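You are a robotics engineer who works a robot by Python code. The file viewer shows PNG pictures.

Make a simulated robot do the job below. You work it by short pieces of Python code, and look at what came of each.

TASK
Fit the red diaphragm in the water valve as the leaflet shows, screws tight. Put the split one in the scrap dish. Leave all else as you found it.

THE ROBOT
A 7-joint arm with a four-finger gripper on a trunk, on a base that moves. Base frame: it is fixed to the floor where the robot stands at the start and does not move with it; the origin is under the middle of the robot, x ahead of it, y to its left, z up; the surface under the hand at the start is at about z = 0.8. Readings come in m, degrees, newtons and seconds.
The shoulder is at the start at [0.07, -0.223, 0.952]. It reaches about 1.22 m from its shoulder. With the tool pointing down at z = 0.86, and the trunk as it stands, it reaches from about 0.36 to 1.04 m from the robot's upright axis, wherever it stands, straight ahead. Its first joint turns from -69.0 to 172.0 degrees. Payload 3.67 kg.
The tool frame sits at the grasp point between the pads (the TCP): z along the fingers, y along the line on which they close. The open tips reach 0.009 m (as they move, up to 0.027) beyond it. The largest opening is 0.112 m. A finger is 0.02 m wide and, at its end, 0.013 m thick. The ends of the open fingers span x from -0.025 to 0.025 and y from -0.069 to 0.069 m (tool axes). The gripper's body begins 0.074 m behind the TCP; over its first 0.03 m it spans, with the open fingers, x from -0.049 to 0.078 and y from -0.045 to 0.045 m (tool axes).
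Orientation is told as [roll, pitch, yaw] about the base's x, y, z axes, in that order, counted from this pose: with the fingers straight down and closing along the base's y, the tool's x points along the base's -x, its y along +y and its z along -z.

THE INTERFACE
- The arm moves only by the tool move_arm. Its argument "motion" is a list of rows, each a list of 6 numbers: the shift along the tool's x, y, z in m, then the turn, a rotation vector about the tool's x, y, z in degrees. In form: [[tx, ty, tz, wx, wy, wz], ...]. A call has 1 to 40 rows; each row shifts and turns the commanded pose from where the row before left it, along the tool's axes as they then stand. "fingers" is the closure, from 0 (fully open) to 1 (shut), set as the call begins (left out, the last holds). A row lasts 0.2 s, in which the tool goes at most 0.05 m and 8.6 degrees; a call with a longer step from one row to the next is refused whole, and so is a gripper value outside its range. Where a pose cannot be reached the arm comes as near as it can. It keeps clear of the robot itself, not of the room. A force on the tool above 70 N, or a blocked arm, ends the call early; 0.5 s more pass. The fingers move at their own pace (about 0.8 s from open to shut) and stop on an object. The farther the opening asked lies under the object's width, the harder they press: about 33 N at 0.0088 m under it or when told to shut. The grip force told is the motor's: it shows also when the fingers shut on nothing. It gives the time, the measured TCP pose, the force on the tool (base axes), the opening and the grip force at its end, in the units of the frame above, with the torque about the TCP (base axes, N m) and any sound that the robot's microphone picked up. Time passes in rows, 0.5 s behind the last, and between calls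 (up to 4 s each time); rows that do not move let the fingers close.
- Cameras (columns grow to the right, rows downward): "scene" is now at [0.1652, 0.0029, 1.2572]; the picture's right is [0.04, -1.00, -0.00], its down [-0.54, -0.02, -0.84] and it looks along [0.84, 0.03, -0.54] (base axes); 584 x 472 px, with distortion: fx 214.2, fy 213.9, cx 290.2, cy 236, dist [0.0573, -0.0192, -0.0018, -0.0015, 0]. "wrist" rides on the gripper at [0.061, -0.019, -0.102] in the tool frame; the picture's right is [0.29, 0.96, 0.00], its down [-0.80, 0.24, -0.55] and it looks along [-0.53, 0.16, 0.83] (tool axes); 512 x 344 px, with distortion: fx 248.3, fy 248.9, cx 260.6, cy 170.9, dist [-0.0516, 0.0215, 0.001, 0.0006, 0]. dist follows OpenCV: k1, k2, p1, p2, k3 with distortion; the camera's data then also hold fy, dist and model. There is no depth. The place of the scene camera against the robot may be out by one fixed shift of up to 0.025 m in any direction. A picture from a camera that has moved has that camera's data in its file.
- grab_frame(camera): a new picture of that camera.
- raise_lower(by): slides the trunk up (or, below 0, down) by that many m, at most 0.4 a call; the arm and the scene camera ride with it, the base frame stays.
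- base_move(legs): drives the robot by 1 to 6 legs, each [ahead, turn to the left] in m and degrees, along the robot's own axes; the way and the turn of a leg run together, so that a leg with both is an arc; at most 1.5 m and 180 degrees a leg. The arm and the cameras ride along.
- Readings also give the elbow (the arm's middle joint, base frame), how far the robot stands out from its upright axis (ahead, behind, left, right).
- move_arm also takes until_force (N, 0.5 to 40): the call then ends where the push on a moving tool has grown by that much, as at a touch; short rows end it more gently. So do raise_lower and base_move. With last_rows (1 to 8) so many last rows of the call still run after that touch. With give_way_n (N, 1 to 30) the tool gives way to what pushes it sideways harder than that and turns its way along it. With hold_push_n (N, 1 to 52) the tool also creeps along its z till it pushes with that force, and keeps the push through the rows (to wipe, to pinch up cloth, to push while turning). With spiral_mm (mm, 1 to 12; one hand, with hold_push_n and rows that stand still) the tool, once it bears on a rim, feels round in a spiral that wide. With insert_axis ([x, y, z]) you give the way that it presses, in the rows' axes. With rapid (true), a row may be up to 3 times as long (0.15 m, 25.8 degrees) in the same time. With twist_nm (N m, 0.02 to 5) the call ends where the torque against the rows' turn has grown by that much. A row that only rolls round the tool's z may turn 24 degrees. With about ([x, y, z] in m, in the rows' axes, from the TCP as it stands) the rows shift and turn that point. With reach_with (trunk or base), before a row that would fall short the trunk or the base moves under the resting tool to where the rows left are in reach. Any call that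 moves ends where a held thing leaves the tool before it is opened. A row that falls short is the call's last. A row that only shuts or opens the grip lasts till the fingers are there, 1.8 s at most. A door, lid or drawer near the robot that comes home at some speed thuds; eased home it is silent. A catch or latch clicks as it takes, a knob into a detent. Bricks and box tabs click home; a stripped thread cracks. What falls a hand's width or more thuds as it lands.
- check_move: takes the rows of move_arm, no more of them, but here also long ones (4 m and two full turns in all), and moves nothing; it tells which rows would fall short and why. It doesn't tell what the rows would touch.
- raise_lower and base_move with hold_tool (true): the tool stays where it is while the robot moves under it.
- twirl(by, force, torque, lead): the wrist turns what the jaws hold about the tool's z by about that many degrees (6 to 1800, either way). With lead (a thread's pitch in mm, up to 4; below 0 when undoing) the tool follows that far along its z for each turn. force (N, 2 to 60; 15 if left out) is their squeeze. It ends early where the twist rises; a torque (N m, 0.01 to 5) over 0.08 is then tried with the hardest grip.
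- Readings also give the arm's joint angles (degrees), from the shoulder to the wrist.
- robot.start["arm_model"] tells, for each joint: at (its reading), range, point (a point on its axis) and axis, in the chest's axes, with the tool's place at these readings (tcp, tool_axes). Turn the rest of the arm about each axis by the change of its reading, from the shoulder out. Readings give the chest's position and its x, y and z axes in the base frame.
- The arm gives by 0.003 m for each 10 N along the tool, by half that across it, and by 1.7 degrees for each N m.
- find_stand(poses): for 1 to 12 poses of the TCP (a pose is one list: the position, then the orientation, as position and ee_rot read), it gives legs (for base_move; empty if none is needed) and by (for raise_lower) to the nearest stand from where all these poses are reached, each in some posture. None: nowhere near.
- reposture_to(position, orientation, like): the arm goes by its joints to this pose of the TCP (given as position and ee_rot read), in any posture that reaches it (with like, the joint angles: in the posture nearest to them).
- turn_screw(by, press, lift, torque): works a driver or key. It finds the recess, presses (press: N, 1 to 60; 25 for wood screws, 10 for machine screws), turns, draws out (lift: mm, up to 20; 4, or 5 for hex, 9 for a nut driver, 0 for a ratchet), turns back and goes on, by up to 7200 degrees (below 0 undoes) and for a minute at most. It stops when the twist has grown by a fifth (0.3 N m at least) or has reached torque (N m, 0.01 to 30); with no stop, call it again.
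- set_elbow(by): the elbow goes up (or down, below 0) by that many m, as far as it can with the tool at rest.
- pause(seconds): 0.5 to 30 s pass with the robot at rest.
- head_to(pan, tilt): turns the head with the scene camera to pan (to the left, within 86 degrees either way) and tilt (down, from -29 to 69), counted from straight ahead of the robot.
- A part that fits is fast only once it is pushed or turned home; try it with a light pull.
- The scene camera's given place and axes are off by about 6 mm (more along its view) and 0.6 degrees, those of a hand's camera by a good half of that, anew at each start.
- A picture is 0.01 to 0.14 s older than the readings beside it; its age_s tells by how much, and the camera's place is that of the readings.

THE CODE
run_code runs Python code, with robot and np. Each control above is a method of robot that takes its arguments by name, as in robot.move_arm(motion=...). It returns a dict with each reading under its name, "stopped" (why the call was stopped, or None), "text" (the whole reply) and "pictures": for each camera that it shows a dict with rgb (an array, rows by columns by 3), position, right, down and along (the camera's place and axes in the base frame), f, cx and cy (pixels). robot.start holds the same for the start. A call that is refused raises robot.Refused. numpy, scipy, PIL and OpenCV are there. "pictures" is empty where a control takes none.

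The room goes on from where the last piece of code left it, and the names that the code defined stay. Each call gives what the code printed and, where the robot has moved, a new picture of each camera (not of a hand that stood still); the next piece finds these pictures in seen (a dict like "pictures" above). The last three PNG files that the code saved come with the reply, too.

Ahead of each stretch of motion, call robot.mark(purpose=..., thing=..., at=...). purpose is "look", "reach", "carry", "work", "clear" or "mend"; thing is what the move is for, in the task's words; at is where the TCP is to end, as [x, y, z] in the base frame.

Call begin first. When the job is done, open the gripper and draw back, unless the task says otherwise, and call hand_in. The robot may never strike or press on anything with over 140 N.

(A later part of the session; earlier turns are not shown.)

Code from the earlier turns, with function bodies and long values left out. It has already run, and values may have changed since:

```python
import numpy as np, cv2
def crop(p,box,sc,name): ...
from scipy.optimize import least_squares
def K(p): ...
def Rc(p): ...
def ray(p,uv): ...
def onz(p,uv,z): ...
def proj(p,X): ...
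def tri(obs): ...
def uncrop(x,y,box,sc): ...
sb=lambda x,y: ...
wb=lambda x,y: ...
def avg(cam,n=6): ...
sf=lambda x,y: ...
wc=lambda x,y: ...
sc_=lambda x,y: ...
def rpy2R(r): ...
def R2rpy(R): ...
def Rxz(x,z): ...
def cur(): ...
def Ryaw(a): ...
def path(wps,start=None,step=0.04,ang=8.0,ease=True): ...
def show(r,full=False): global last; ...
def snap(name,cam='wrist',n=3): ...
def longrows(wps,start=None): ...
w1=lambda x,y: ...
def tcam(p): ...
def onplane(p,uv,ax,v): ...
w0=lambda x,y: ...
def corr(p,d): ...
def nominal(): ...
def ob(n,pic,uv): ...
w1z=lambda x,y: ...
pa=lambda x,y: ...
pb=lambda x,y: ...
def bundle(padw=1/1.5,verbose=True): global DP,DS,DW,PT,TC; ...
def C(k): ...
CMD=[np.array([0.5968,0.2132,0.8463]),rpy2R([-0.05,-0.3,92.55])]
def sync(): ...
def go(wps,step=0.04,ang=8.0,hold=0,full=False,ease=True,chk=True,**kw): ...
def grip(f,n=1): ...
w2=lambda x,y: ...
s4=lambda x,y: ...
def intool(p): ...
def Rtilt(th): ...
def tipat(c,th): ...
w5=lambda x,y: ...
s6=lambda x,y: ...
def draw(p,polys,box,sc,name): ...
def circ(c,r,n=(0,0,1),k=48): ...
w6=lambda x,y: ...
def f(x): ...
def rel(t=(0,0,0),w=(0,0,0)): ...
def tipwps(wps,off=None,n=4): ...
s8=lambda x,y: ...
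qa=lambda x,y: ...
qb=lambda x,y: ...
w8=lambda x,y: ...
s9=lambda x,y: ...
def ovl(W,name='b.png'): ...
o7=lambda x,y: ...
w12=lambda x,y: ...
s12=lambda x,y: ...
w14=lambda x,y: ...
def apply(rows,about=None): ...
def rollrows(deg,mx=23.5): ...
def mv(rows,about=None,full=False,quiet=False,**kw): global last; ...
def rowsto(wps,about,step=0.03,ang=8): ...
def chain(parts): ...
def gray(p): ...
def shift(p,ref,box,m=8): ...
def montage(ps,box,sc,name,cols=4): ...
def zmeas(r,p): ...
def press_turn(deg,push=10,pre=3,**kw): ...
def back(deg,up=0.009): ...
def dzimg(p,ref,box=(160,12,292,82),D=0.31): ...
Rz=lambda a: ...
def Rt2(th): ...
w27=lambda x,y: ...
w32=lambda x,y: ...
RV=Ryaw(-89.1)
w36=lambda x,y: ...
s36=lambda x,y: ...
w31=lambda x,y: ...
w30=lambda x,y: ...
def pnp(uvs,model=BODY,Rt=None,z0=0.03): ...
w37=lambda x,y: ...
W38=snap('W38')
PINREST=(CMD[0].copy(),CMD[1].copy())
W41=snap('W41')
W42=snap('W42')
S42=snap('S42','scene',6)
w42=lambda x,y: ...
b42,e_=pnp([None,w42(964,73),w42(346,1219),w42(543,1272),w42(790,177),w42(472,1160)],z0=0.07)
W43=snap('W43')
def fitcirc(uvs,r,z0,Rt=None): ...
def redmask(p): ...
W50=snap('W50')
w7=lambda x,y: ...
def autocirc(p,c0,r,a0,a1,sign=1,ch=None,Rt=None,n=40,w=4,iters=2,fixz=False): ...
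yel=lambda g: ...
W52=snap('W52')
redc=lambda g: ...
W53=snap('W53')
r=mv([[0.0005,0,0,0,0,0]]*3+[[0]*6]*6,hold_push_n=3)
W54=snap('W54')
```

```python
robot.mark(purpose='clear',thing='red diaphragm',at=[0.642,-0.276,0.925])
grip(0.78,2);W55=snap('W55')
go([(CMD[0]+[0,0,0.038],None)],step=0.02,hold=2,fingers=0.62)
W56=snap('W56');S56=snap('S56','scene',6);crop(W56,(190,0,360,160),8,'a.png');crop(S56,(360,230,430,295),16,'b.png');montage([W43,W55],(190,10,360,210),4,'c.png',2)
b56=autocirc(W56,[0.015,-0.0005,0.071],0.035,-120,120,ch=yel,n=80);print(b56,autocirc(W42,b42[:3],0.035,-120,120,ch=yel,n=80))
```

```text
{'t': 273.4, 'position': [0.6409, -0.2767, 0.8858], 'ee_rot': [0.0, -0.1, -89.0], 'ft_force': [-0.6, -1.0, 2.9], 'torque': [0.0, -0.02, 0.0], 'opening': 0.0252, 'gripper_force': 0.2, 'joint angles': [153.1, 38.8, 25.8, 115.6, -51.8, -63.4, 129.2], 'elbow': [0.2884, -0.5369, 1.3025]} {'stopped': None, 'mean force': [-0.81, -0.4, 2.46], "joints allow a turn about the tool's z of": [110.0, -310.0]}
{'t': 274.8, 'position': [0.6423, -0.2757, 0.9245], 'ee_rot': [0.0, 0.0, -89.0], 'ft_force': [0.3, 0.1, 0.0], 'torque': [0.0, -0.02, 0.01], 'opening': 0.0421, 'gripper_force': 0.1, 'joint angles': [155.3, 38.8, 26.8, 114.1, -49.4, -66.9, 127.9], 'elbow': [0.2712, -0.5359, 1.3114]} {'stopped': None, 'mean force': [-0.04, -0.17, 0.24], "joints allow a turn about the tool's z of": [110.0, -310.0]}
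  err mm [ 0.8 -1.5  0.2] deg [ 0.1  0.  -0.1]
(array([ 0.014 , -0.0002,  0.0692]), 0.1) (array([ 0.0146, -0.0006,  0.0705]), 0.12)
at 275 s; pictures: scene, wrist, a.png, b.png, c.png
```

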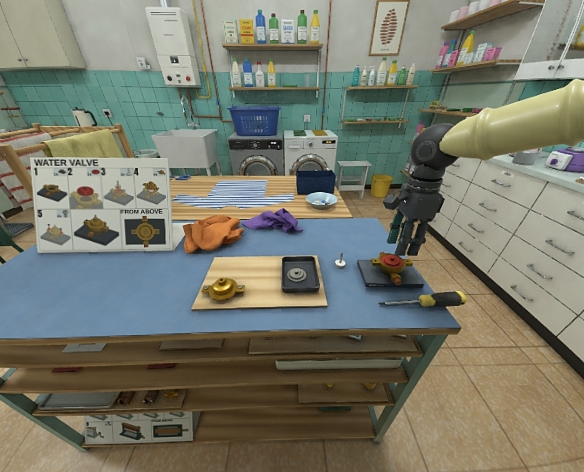

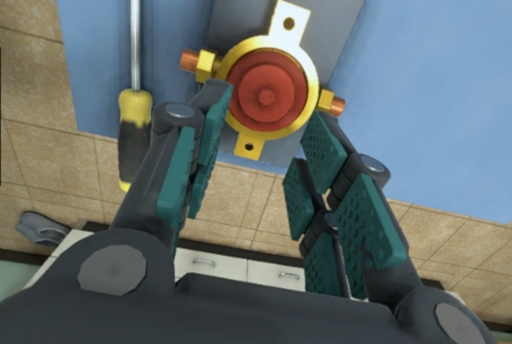

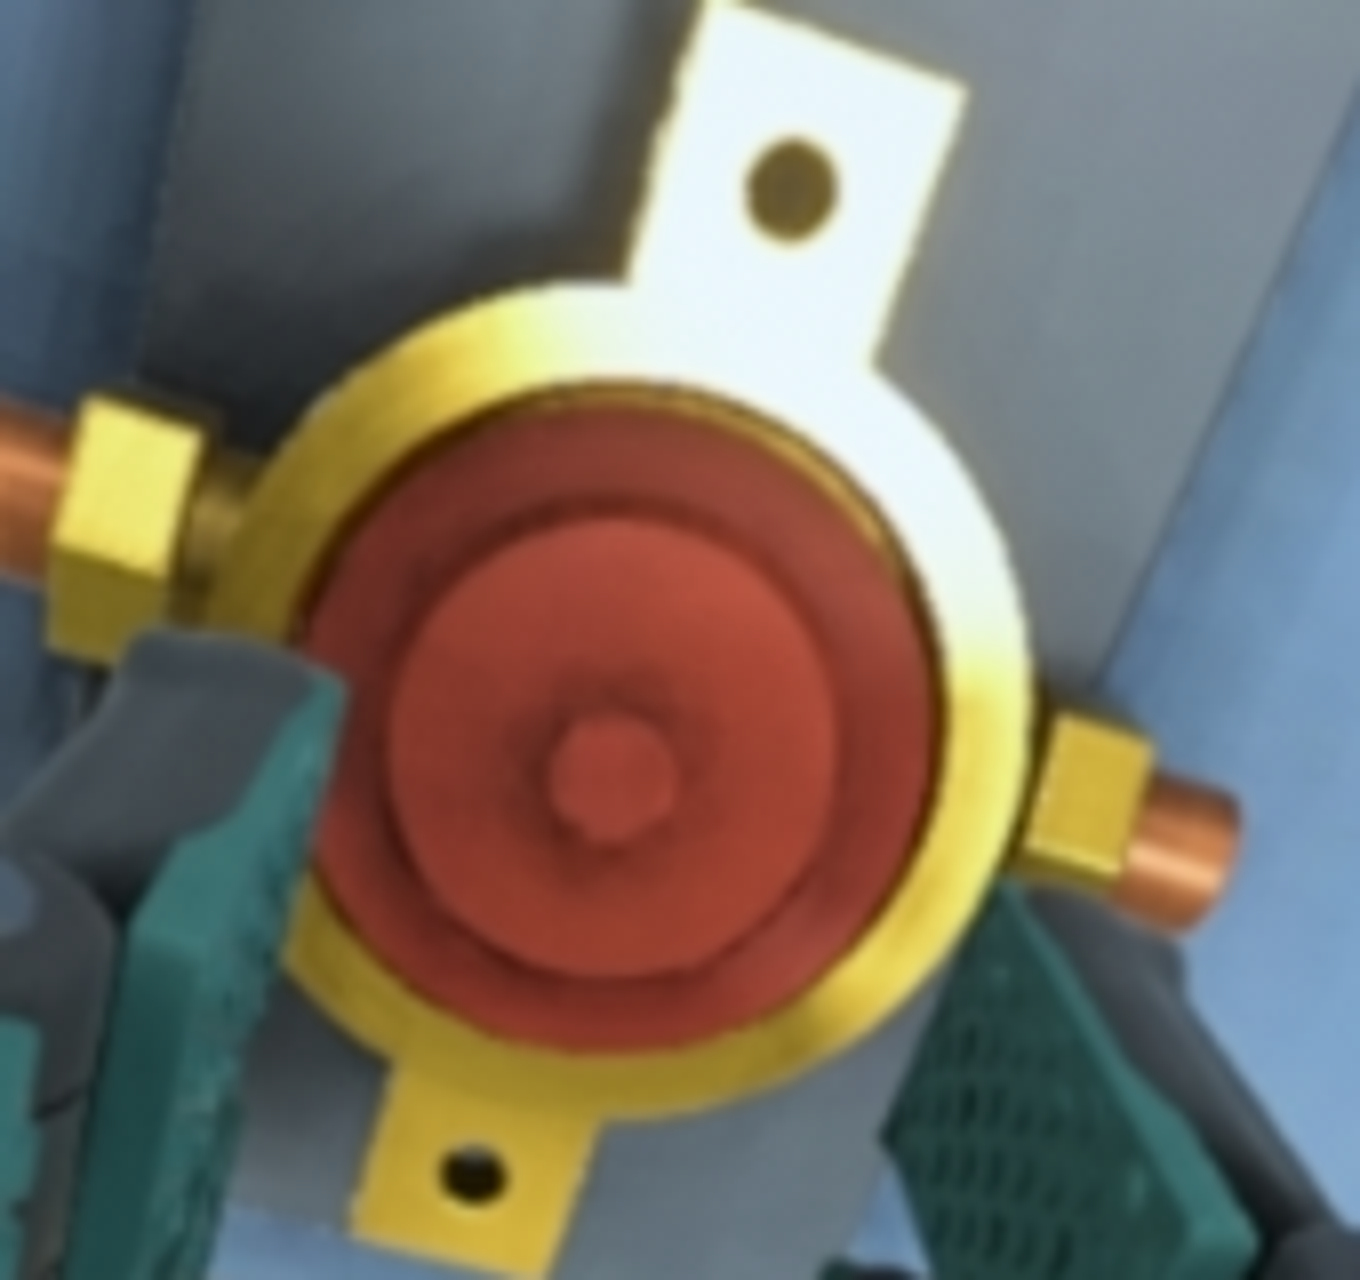

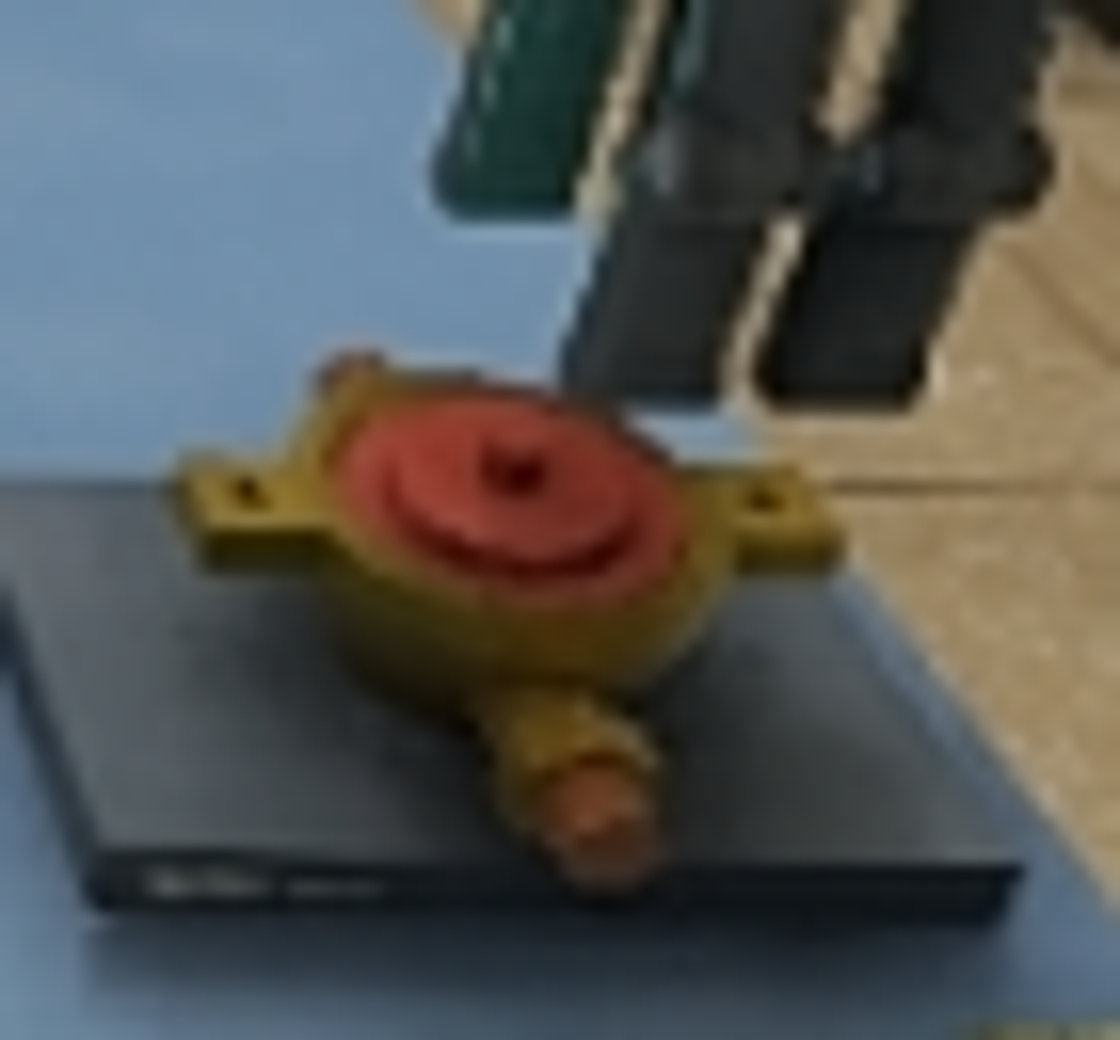

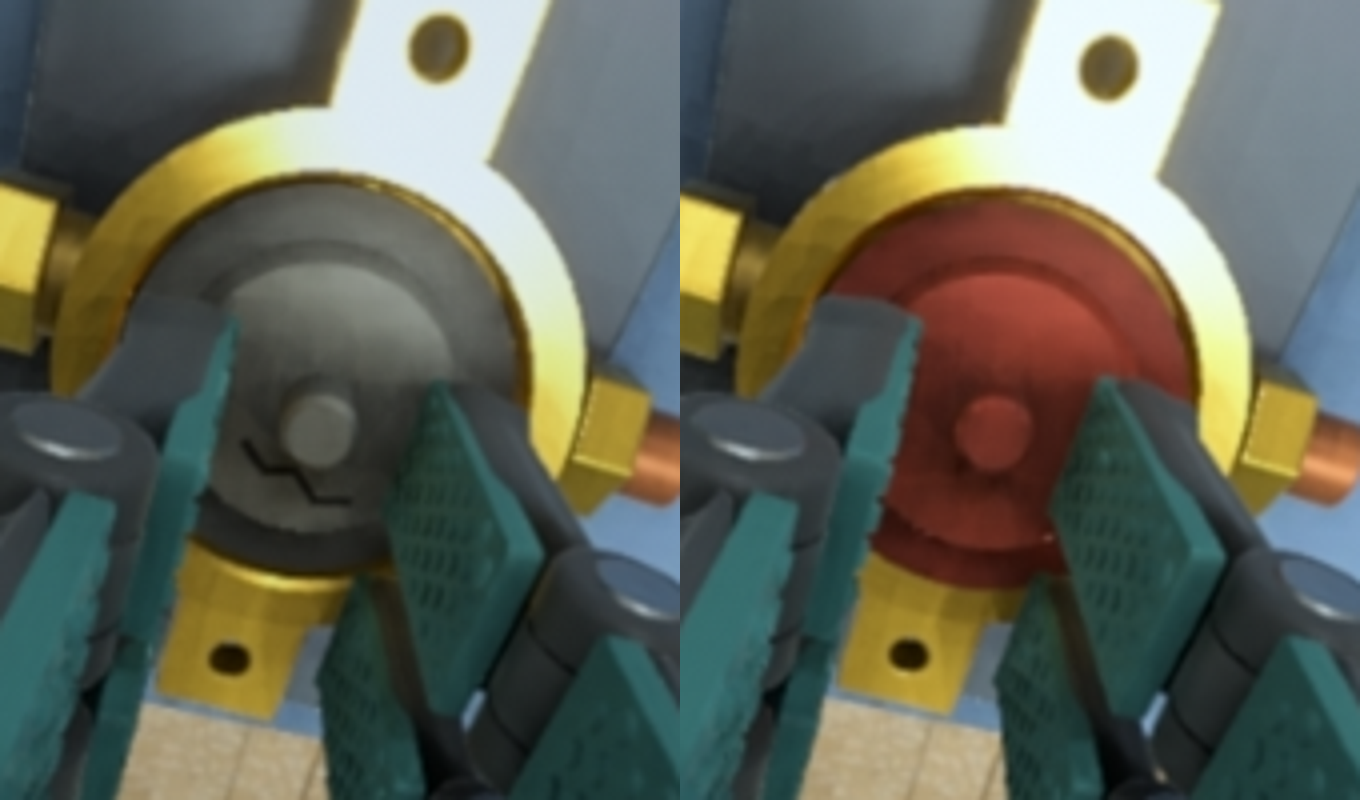

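```python
from scipy.ndimage import map_coordinates
def edgepts(p,c,r,nn,angs,ch,w=3,sign=1):
    img=ch(p['rgb'].astype(np.float32));out=[]
    for a in np.radians(angs):
        e=np.array([np.cos(a),np.sin(a),0]);e-=nn*(e@nn);u0,u1=proj(TC,[c+r*e,c+(r+0.001)*e]);dv=(u1-u0)/np.linalg.norm(u1-u0)
        t=np.arange(-w,w,0.1);v=map_coordinates(img,[u0[1]+t*dv[1],u0[0]+t*dv[0]],order=3);out.append(u0+t[(np.gradient(v)*sign).argmin()]*dv)
    return out
def diamodel(x):
    c=x[:3];n=np.array([np.sin(x[3]),np.sin(x[4]),1]);n/=np.linalg.norm(n)
    return [(c,0.0268,n),(c-0.0045*n,0.0186,n),(c-0.0135*n,0.0048,n)]
def fitdia(sets,x0):
    o=TC['position']
    def f(x):
        res=[]
        for (c,r,n),uvs in zip(diamodel(x),sets):
            for u in uvs:
                d=ray(TC,u);res.append(np.linalg.norm(o+d*((c-o)@n)/(d@n)-c)-r)
        return res
    so=least_squares(f,x0,x_scale=[.001,.001,.001,.02,.02]);return so.x,np.abs(so.fun).max()
s56=[[w42(*a) for a in L] for L in ([(310,640),(380,515),(480,440),(600,405),(740,432),(860,530),(928,700),(900,880),(780,1010),(610,1055),(440,1005),(330,890)],[(388,740),(450,590),(610,513),(770,580),(836,740),(780,900),(615,976),(450,905)],[(548,775),(613,712),(679,778),(612,842)])]
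s42=[[w42(*a) for a in L] for L in ([(305,640),(380,490),(480,415),(600,385),(740,412),(860,520),(922,700),(890,860),(770,975),(610,1015),(440,965),(330,850)],[(390,725),(450,575),(610,503),(770,570),(831,720),(775,875),(610,945),(450,875)],[(556,765),(615,706),(675,765),(615,825)])]
for nm,S_,b in(('old',s42,np.array([0.0146,-0.0006,0.0705])),('red',s56,b56[0])):
    x,e_=fitdia(S_,[*b[:2],b[2]+0.003,0,0]);print(nm,'centre rel body mm',((x[:3]-b)*1e3).round(1),'tilt',np.degrees(x[3:]).round(1),round(e_*1e3,2))
```

```text
old centre rel body mm [-0.4  0.4  4.2] tilt [-1.9  1. ] 0.81
red centre rel body mm [-0.8  0.3  1.4] tilt [-8.   3.4] 0.46
at 275 s; pictures: none, as the robot has not moved
```

```python
robot.mark(purpose='mend',thing='red diaphragm riding on the seat lip',at=[0.641,-0.275,0.888])
go([rel((0,0,0.018)),rel((0,0,0.0345))],step=0.015,hold=1,fingers=0.8)
grip(0.955,1);W57=snap('W57');print(autocirc(W57,[0.0150,-0.0005,0.035],0.035,-105,105,ch=yel,n=80))
r=mv([[0.0007,-0.00025,0,0,0,0]]*3+[[0]*6]*3)
W58=snap('W58');print(autocirc(W58,[0.0140,-0.0005,0.035],0.035,-105,105,ch=yel,n=80))
montage([W57,W58],(200,20,345,180),5,'a.png',2)
```

```text
{'t': 275.9, 'position': [0.6435, -0.276, 0.8898], 'ee_rot': [-0.1, -0.1, -89.1], 'ft_force': [0.4, -0.3, 0.2], 'torque': [0.01, 0.01, -0.01], 'opening': 0.0222, 'gripper_force': 0.0, 'joint angles': [153.2, 38.7, 25.7, 115.3, -51.4, -63.7, 128.8], 'elbow': [0.285, -0.5358, 1.3009]} {'stopped': None, "joints allow a turn about the tool's z of": [110.0, -310.0]}
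  err mm [ 2.  -1.7 -0. ] deg [-0.   0.1 -0.2]
{'t': 276.5, 'position': [0.6432, -0.2757, 0.8897], 'ee_rot': [-0.1, -0.1, -89.1], 'ft_force': [-1.0, -0.1, -0.3], 'torque': [-0.01, 0.03, 0.0], 'opening': 0.0102, 'gripper_force': 16.0, 'joint angles': [153.2, 38.7, 25.8, 115.3, -51.4, -63.7, 128.8], 'elbow': [0.285, -0.5358, 1.3009]} {'stopped': None, 'mean force': [-0.46, -0.17, 0.23], "joints allow a turn about the tool's z of": [110.0, -310.0]}
(array([ 0.0149, -0.0015,  0.0357]), 0.07)
{'t': 277.8, 'position': [0.6416, -0.2751, 0.8894], 'ee_rot': [0.1, -0.4, -89.1], 'ft_force': [2.1, -4.3, 0.2], 'torque': [-0.09, -0.1, -0.05], 'opening': 0.0102, 'gripper_force': 15.4, 'joint angles': [153.4, 38.5, 25.7, 115.6, -51.5, -63.5, 129.2], 'elbow': [0.286, -0.5344, 1.306]} {'stopped': None, 'mean force': [2.47, -4.67, 1.25], "joints allow a turn about the tool's z of": [110.0, -310.0]}
  err mm [ 0.8 -2.9 -0.4] deg [-0.3 -0.1 -0.2]
(array([ 0.0139, -0.0005,  0.036 ]), 0.06)
at 278 s; pictures: scene, wrist, a.png
```

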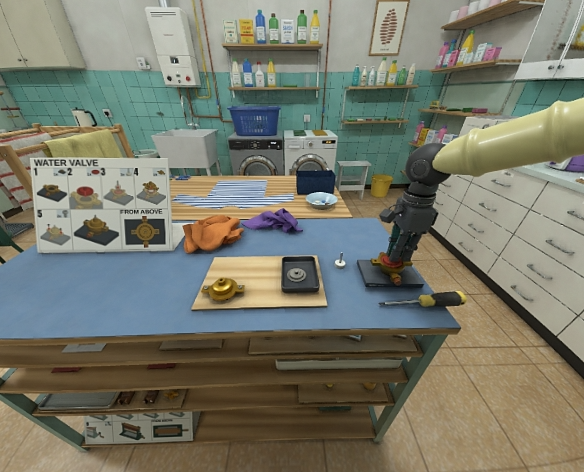

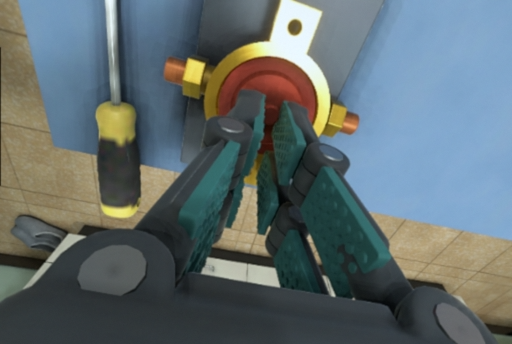

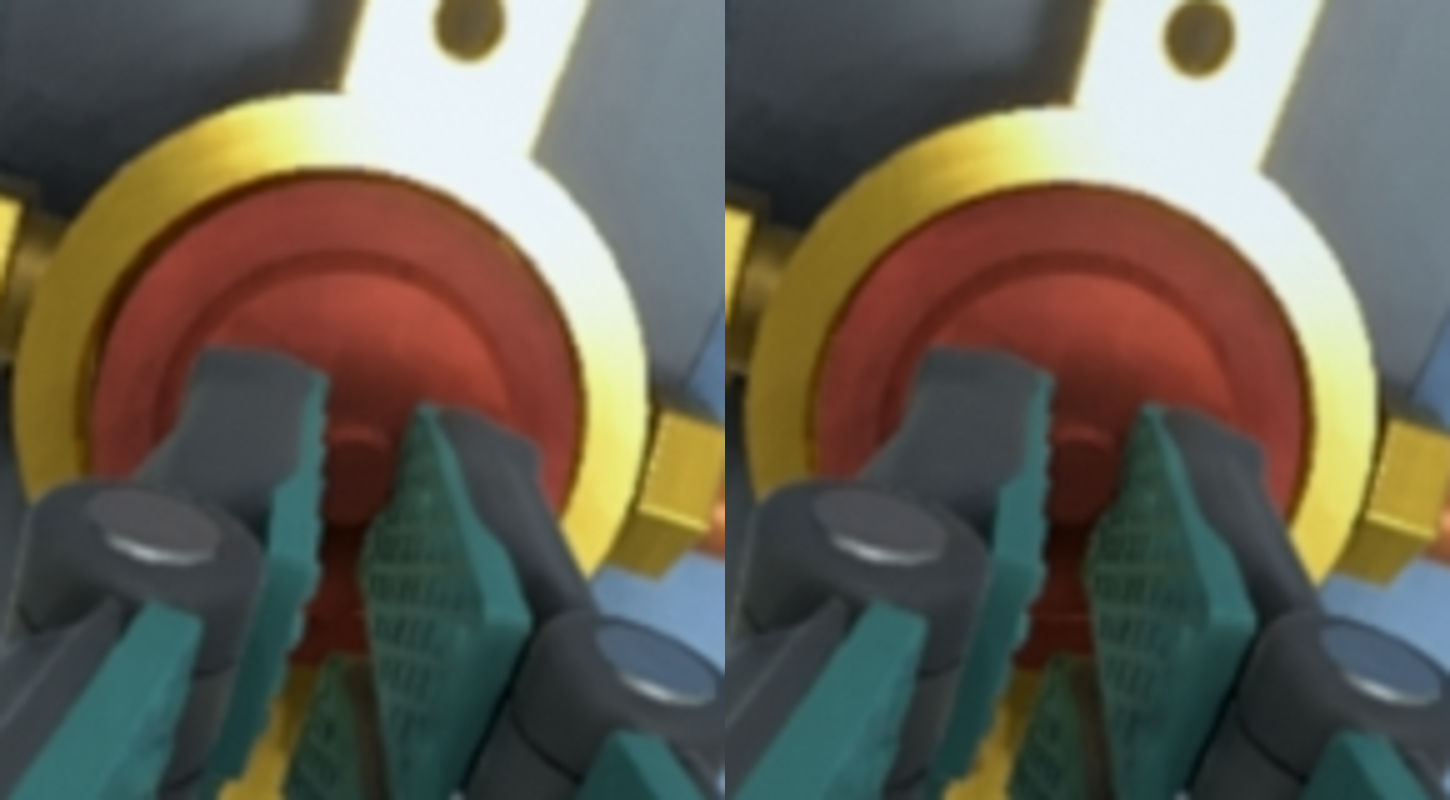

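```python
grip(0.78,3);W59=snap('W59');S59=snap('S59','scene',4)
montage([W43,W59],(190,10,360,210),4,'c.png',2);print(autocirc(W59,[0.0140,-0.0005,0.035],0.035,-105,105,ch=yel,n=80))
```

```text
{'t': 279.6, 'position': [0.6419, -0.2755, 0.889], 'ee_rot': [0.1, -0.4, -89.1], 'ft_force': [-0.2, -0.5, -0.1], 'torque': [0.0, 0.0, 0.01], 'opening': 0.0252, 'gripper_force': 0.0, 'joint angles': [153.4, 38.4, 25.6, 115.5, -51.5, -63.5, 129.2], 'elbow': [0.286, -0.5344, 1.306]} {'stopped': None, 'mean force': [0.13, -0.14, 0.21], "joints allow a turn about the tool's z of": [110.0, -310.0]}
(array([ 0.0143, -0.0008,  0.0356]), 0.06)
at 280 s; pictures: scene, wrist, c.png
```

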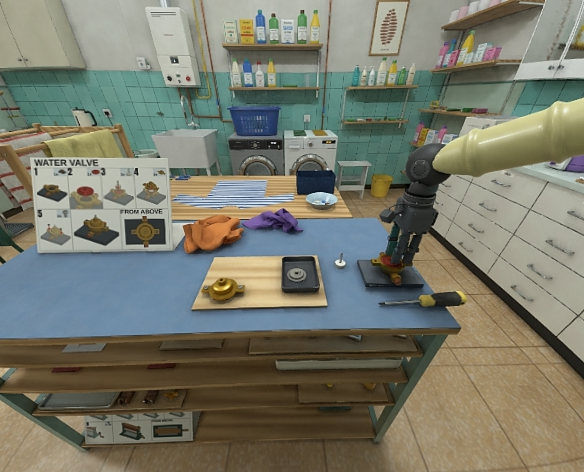

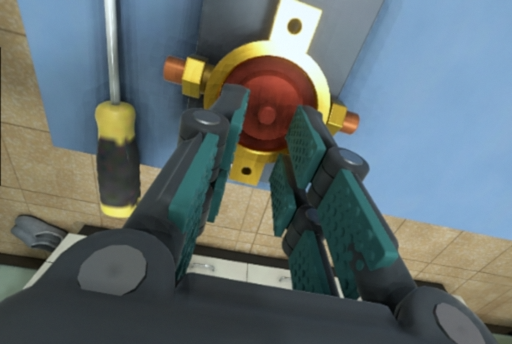

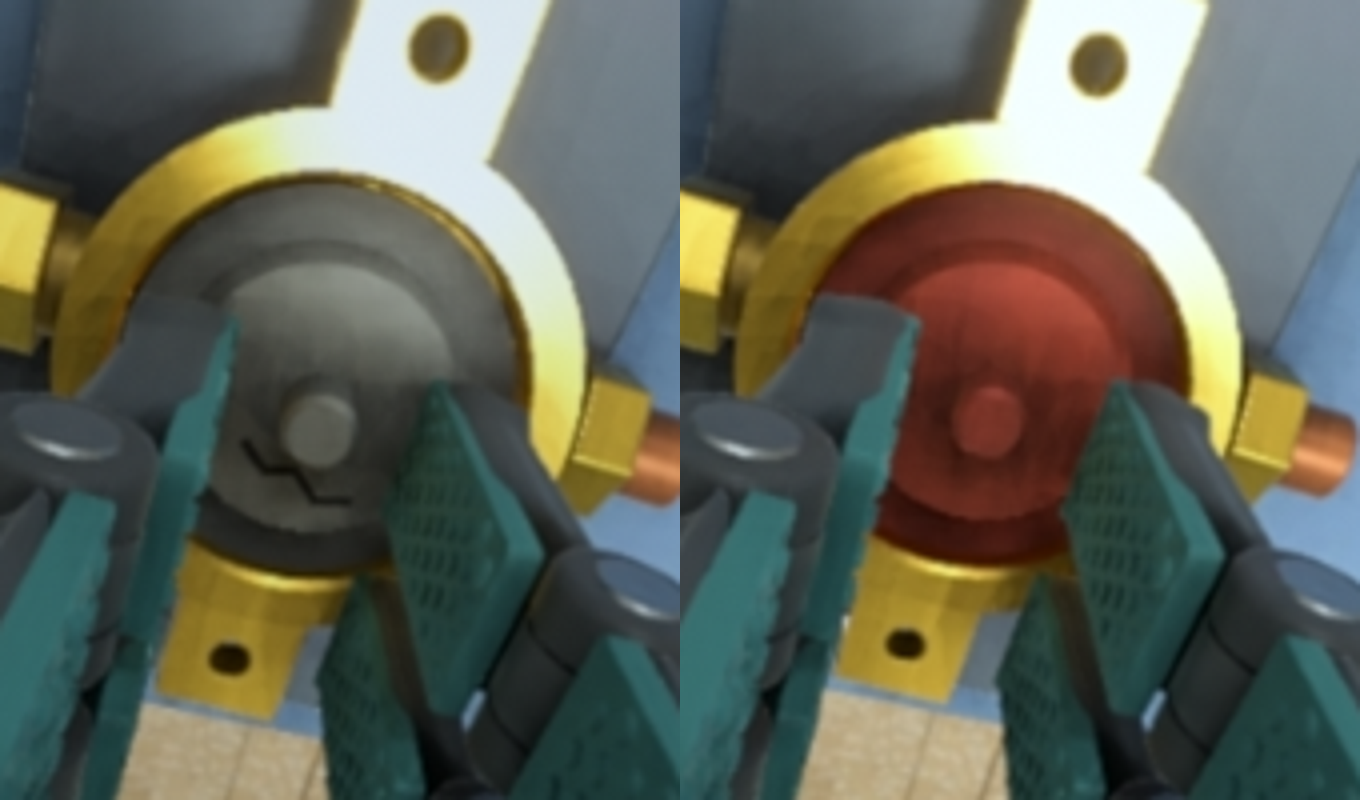

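```python
robot.mark(purpose='clear',thing='red diaphragm',at=[0.642,-0.275,0.925])
go([(CMD[0]+[0,0,0.035],None)],step=0.02,hold=1,fingers=0.62)
W60=snap('W60');S60=snap('S60','scene',6);crop(W60,(190,0,360,160),8,'a.png');montage([S42,S60],(365,235,425,290),12,'b.png',2)
b60=autocirc(W60,[0.013,-0.0005,0.070],0.035,-120,120,ch=yel,n=80);print(b60)
```

```text
{'t': 280.8, 'position': [0.6418, -0.2729, 0.9246], 'ee_rot': [0.1, 0.2, -89.1], 'ft_force': [0.1, 0.5, -0.3], 'torque': [-0.02, 0.01, -0.04], 'opening': 0.0419, 'gripper_force': 0.1, 'joint angles': [155.4, 38.8, 27.0, 114.0, -49.1, -66.8, 128.0], 'elbow': [0.2746, -0.5379, 1.3146]} {'stopped': None, "joints allow a turn about the tool's z of": [110.0, -310.0]}
  err mm [ 1.  -0.7 -0.2] deg [ 0.3 -0.1 -0.2]
(array([ 0.0119, -0.0009,  0.0707]), 0.11)
at 281 s; pictures: scene, wrist, a.png, b.png
```

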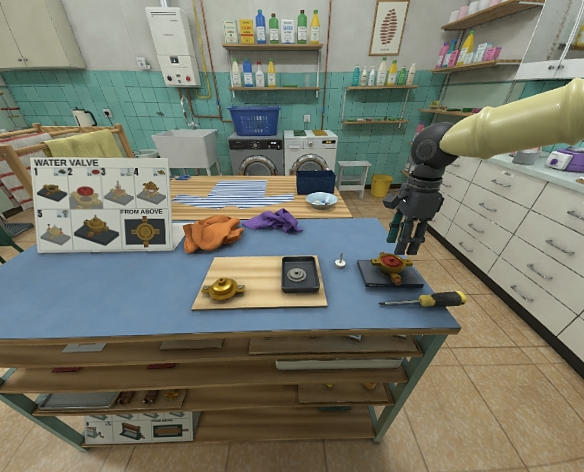

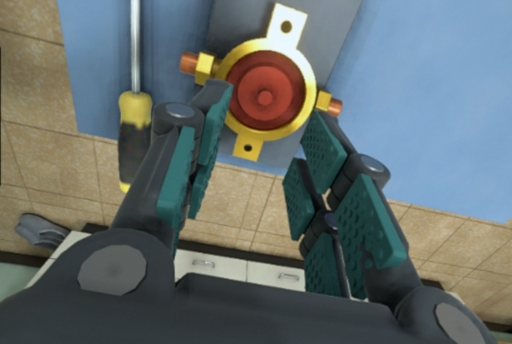

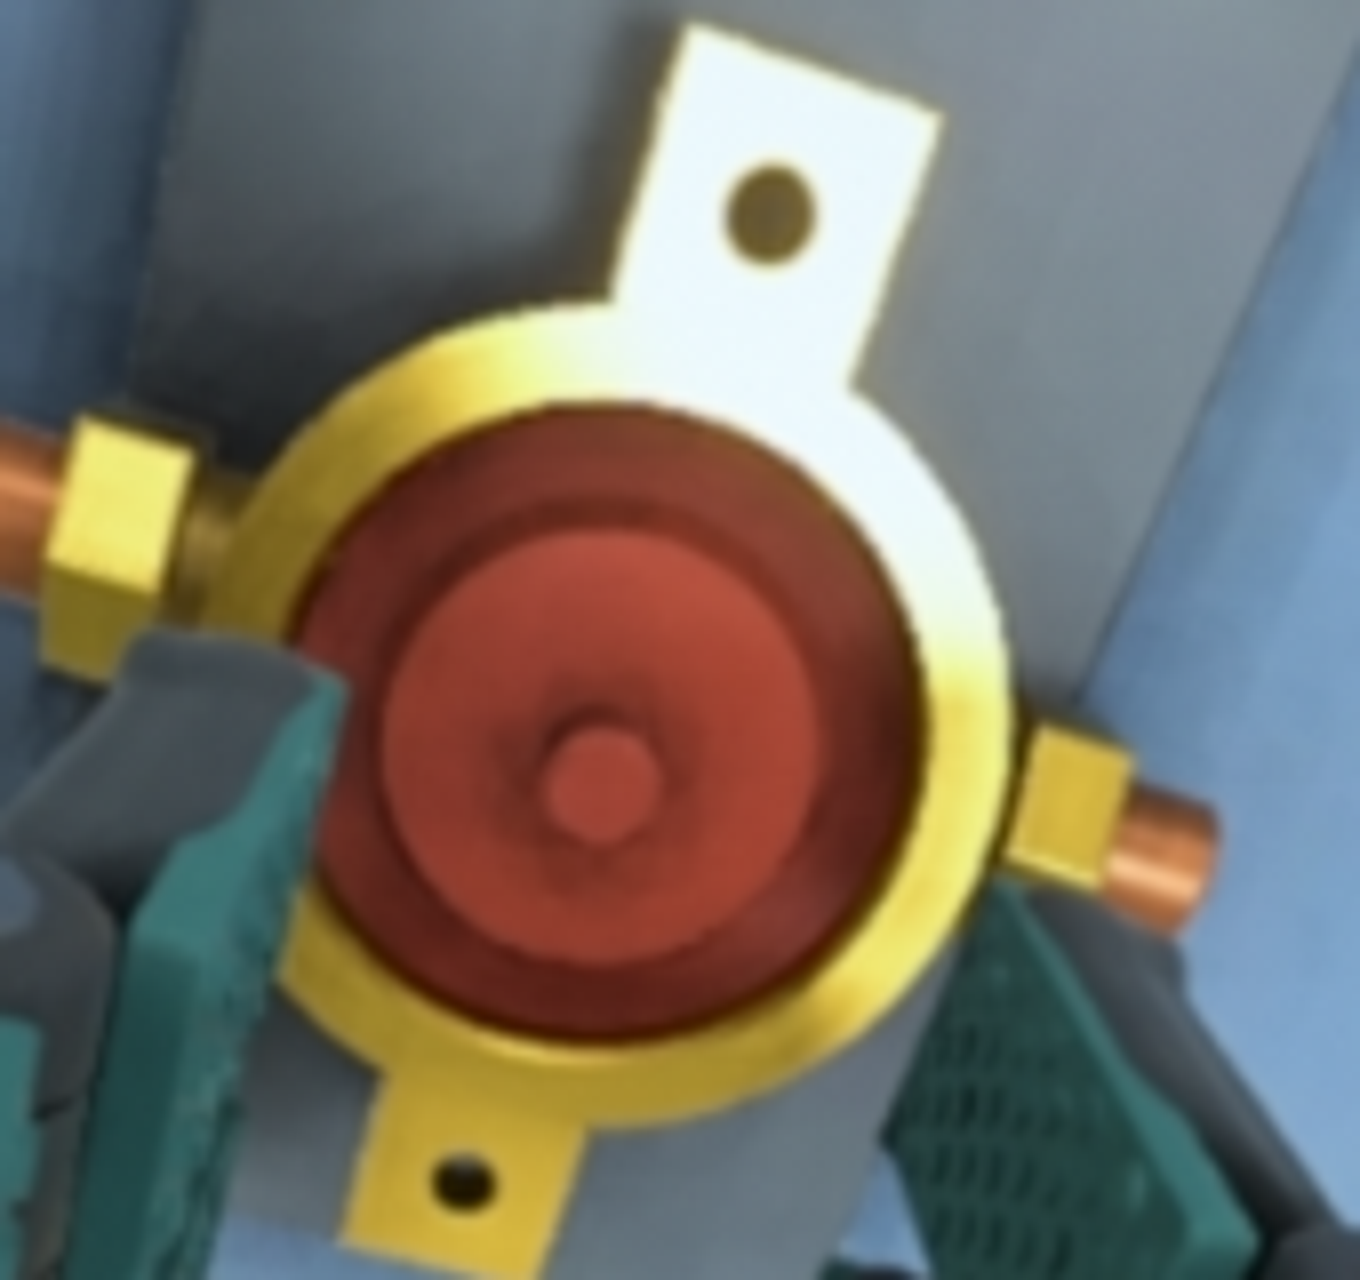

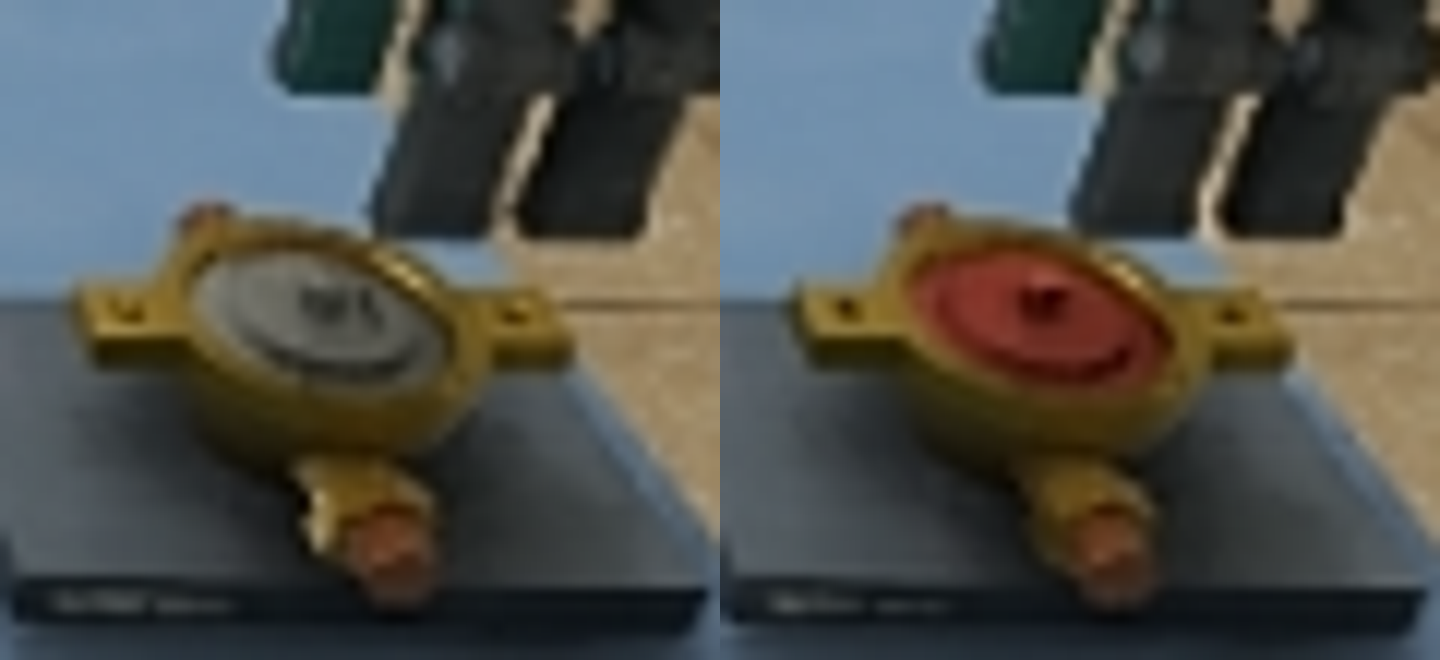

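```python
s60=[[w42(*a) for a in L] for L in ([(915,720),(880,880),(760,995),(600,1035),(440,985),(330,880)],[(382,745),(445,595),(600,527),(760,595),(818,745),(765,895),(600,966),(440,895)],[(543,787),(602,727),(661,787),(602,846)])]
x,e_=fitdia(s60,[*b60[0][:2],b60[0][2]+0.003,0,0]);print('red centre rel body mm',((x[:3]-b60[0])*1e3).round(1),'tilt',np.degrees(x[3:]).round(1),round(e_*1e3,2))
print('knob red',((onplane(TC,w42(602,787),2,b60[0][2]-0.0093)-b60[0])*1e3).round(1),'old',((onplane(TC,w42(615,765),2,0.0705-0.0093)-[0.0146,-0.0006,0.0705])*1e3).round(1))
robot.mark(purpose='reach',thing='push pin of the water valve',at=[0.679,-0.132,0.829])
go([([0.662,-0.19,0.922],None),([0.679,-0.1312,0.89],PINREST[1]),([0.679,-0.1312,0.8305],None)],step=0.03,hold=2)
W61=snap('W61');montage([W41,W61],(200,70,330,220),5,'a.png',2);print(shift(W61,W41,(238,110,282,202)))
```

```text
red centre rel body mm [0.4 0.5 3.7] tilt [-1.6  2.4] 0.58
knob red [ 0.8  0.1 -9.3] old [ 0.2  0.3 -9.3]
{'t': 283.1, 'position': [0.6793, -0.1324, 0.8317], 'ee_rot': [0.1, 0.1, -89.1], 'ft_force': [-0.5, 0.6, 0.1], 'torque': [-0.02, -0.01, 0.0], 'opening': 0.0419, 'gripper_force': 0.0, 'joint angles': [142.3, 24.1, 32.7, 111.4, -47.7, -54.3, 137.4], 'elbow': [0.3881, -0.416, 1.3128]} {'stopped': None, 'mean force': [-0.19, 0.13, -0.21], "joints allow a turn about the tool's z of": [90.0, -320.0]}
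  err mm [ 0.3 -1.2  1.2] deg [ 0.1 -0.1 -0. ]
(array([ 0. , -2.5]), 0.9717584848403931)
at 283 s; pictures: scene, wrist, a.png
```

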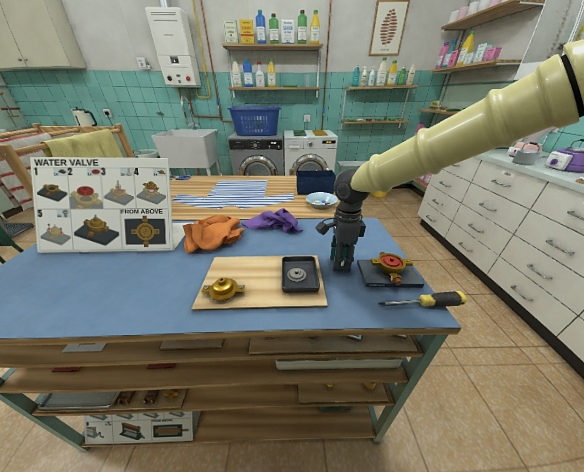

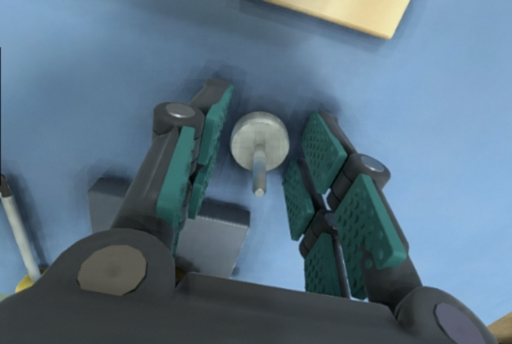

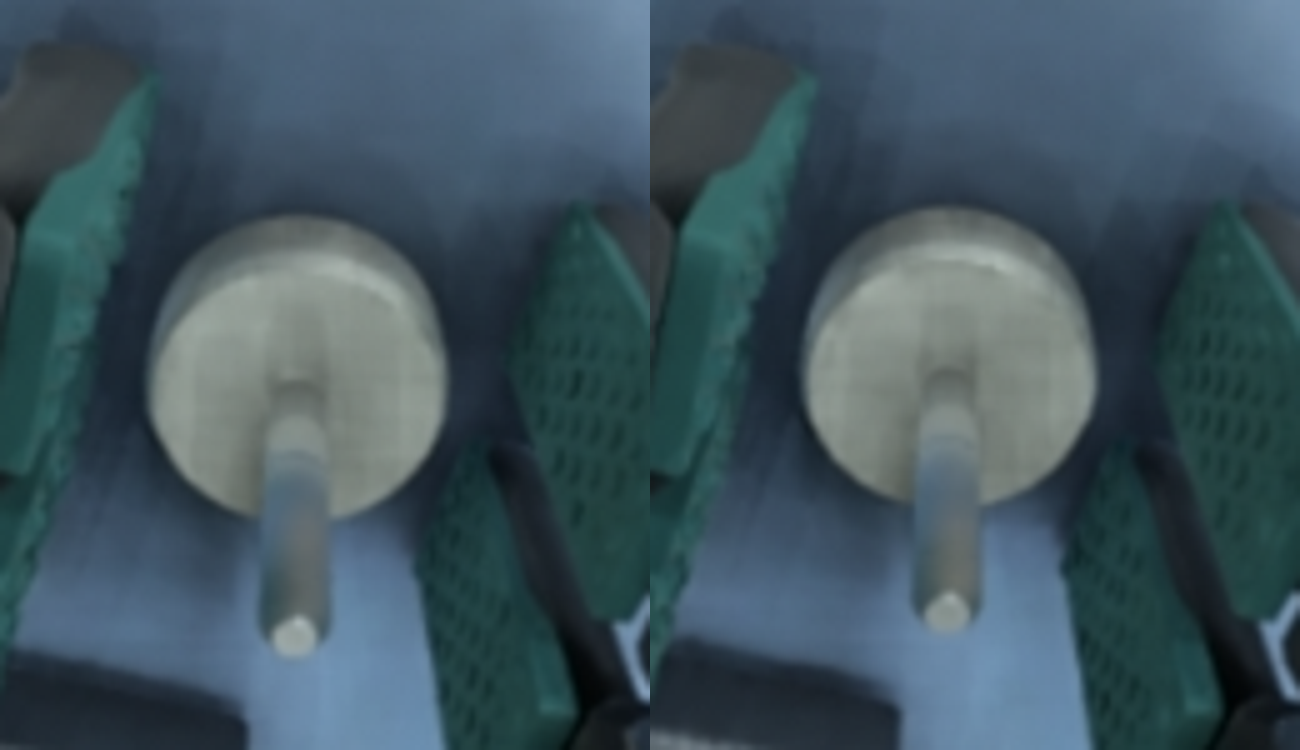

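```python
go([rel((0,0,0.0012))],fingers=0.76,hold=2)
robot.mark(purpose='carry',thing='push pin onto the red diaphragm',at=[0.642,-0.261,0.884])
go([(CMD[0]+[0,0,0.05],None),([0.665,-0.19,0.915],None),([0.6418,-0.2597,0.912],RV),([0.6418,-0.2597,0.898],None)],step=0.03,hold=3)
W62=snap('W62');montage([W38,W62],(190,20,340,210),4,'a.png',2)
b62=autocirc(W62,[0,0,0.044],0.035,-42,50,ch=yel,n=80);print(b62,shift(W62,W38,(240,112,280,202)));print(autocirc(W38,[0,0,0.030],0.035,-42,50,ch=yel,n=80));crop(W62,(190,0,360,210),7,'b.png')
```

```text
{'t': 283.7, 'position': [0.6804, -0.1311, 0.8297], 'ee_rot': [0.1, 0.1, -89.1], 'ft_force': [0.1, -0.5, 3.3], 'torque': [-0.05, 0.02, 0.03], 'opening': 0.0307, 'gripper_force': 10.1, 'joint angles': [142.3, 24.0, 32.7, 111.4, -47.6, -54.3, 137.4], 'elbow': [0.389, -0.4161, 1.3092]} {'stopped': None, 'mean force': [0.48, -0.68, 2.64], "joints allow a turn about the tool's z of": [90.0, -320.0]}
  err mm [1.4 0.1 0.4] deg [ 0.1 -0.1 -0. ]
{'t': 286.1, 'position': [0.6437, -0.2593, 0.8984], 'ee_rot': [0.1, 0.2, -89.1], 'ft_force': [0.2, 0.5, -0.2], 'torque': [0.0, -0.03, 0.02], 'opening': 0.0307, 'gripper_force': 10.2, 'joint angles': [153.2, 37.3, 26.8, 115.1, -50.0, -63.4, 129.6], 'elbow': [0.2893, -0.5248, 1.3127]} {'stopped': None, 'mean force': [0.39, -0.07, -0.59], "joints allow a turn about the tool's z of": [110.0, -320.0]}
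  err mm [1.9 0.4 0.4] deg [ 0.2 -0.1 -0. ]
(array([-0.007 ,  0.0025,  0.0836]), 1.31) (array([ 0.66666667, -1.83333333]), 0.7422489523887634)
(array([-0.0027,  0.0031,  0.0468]), 0.64)
at 286 s; pictures: scene, wrist, a.png, b.png
```

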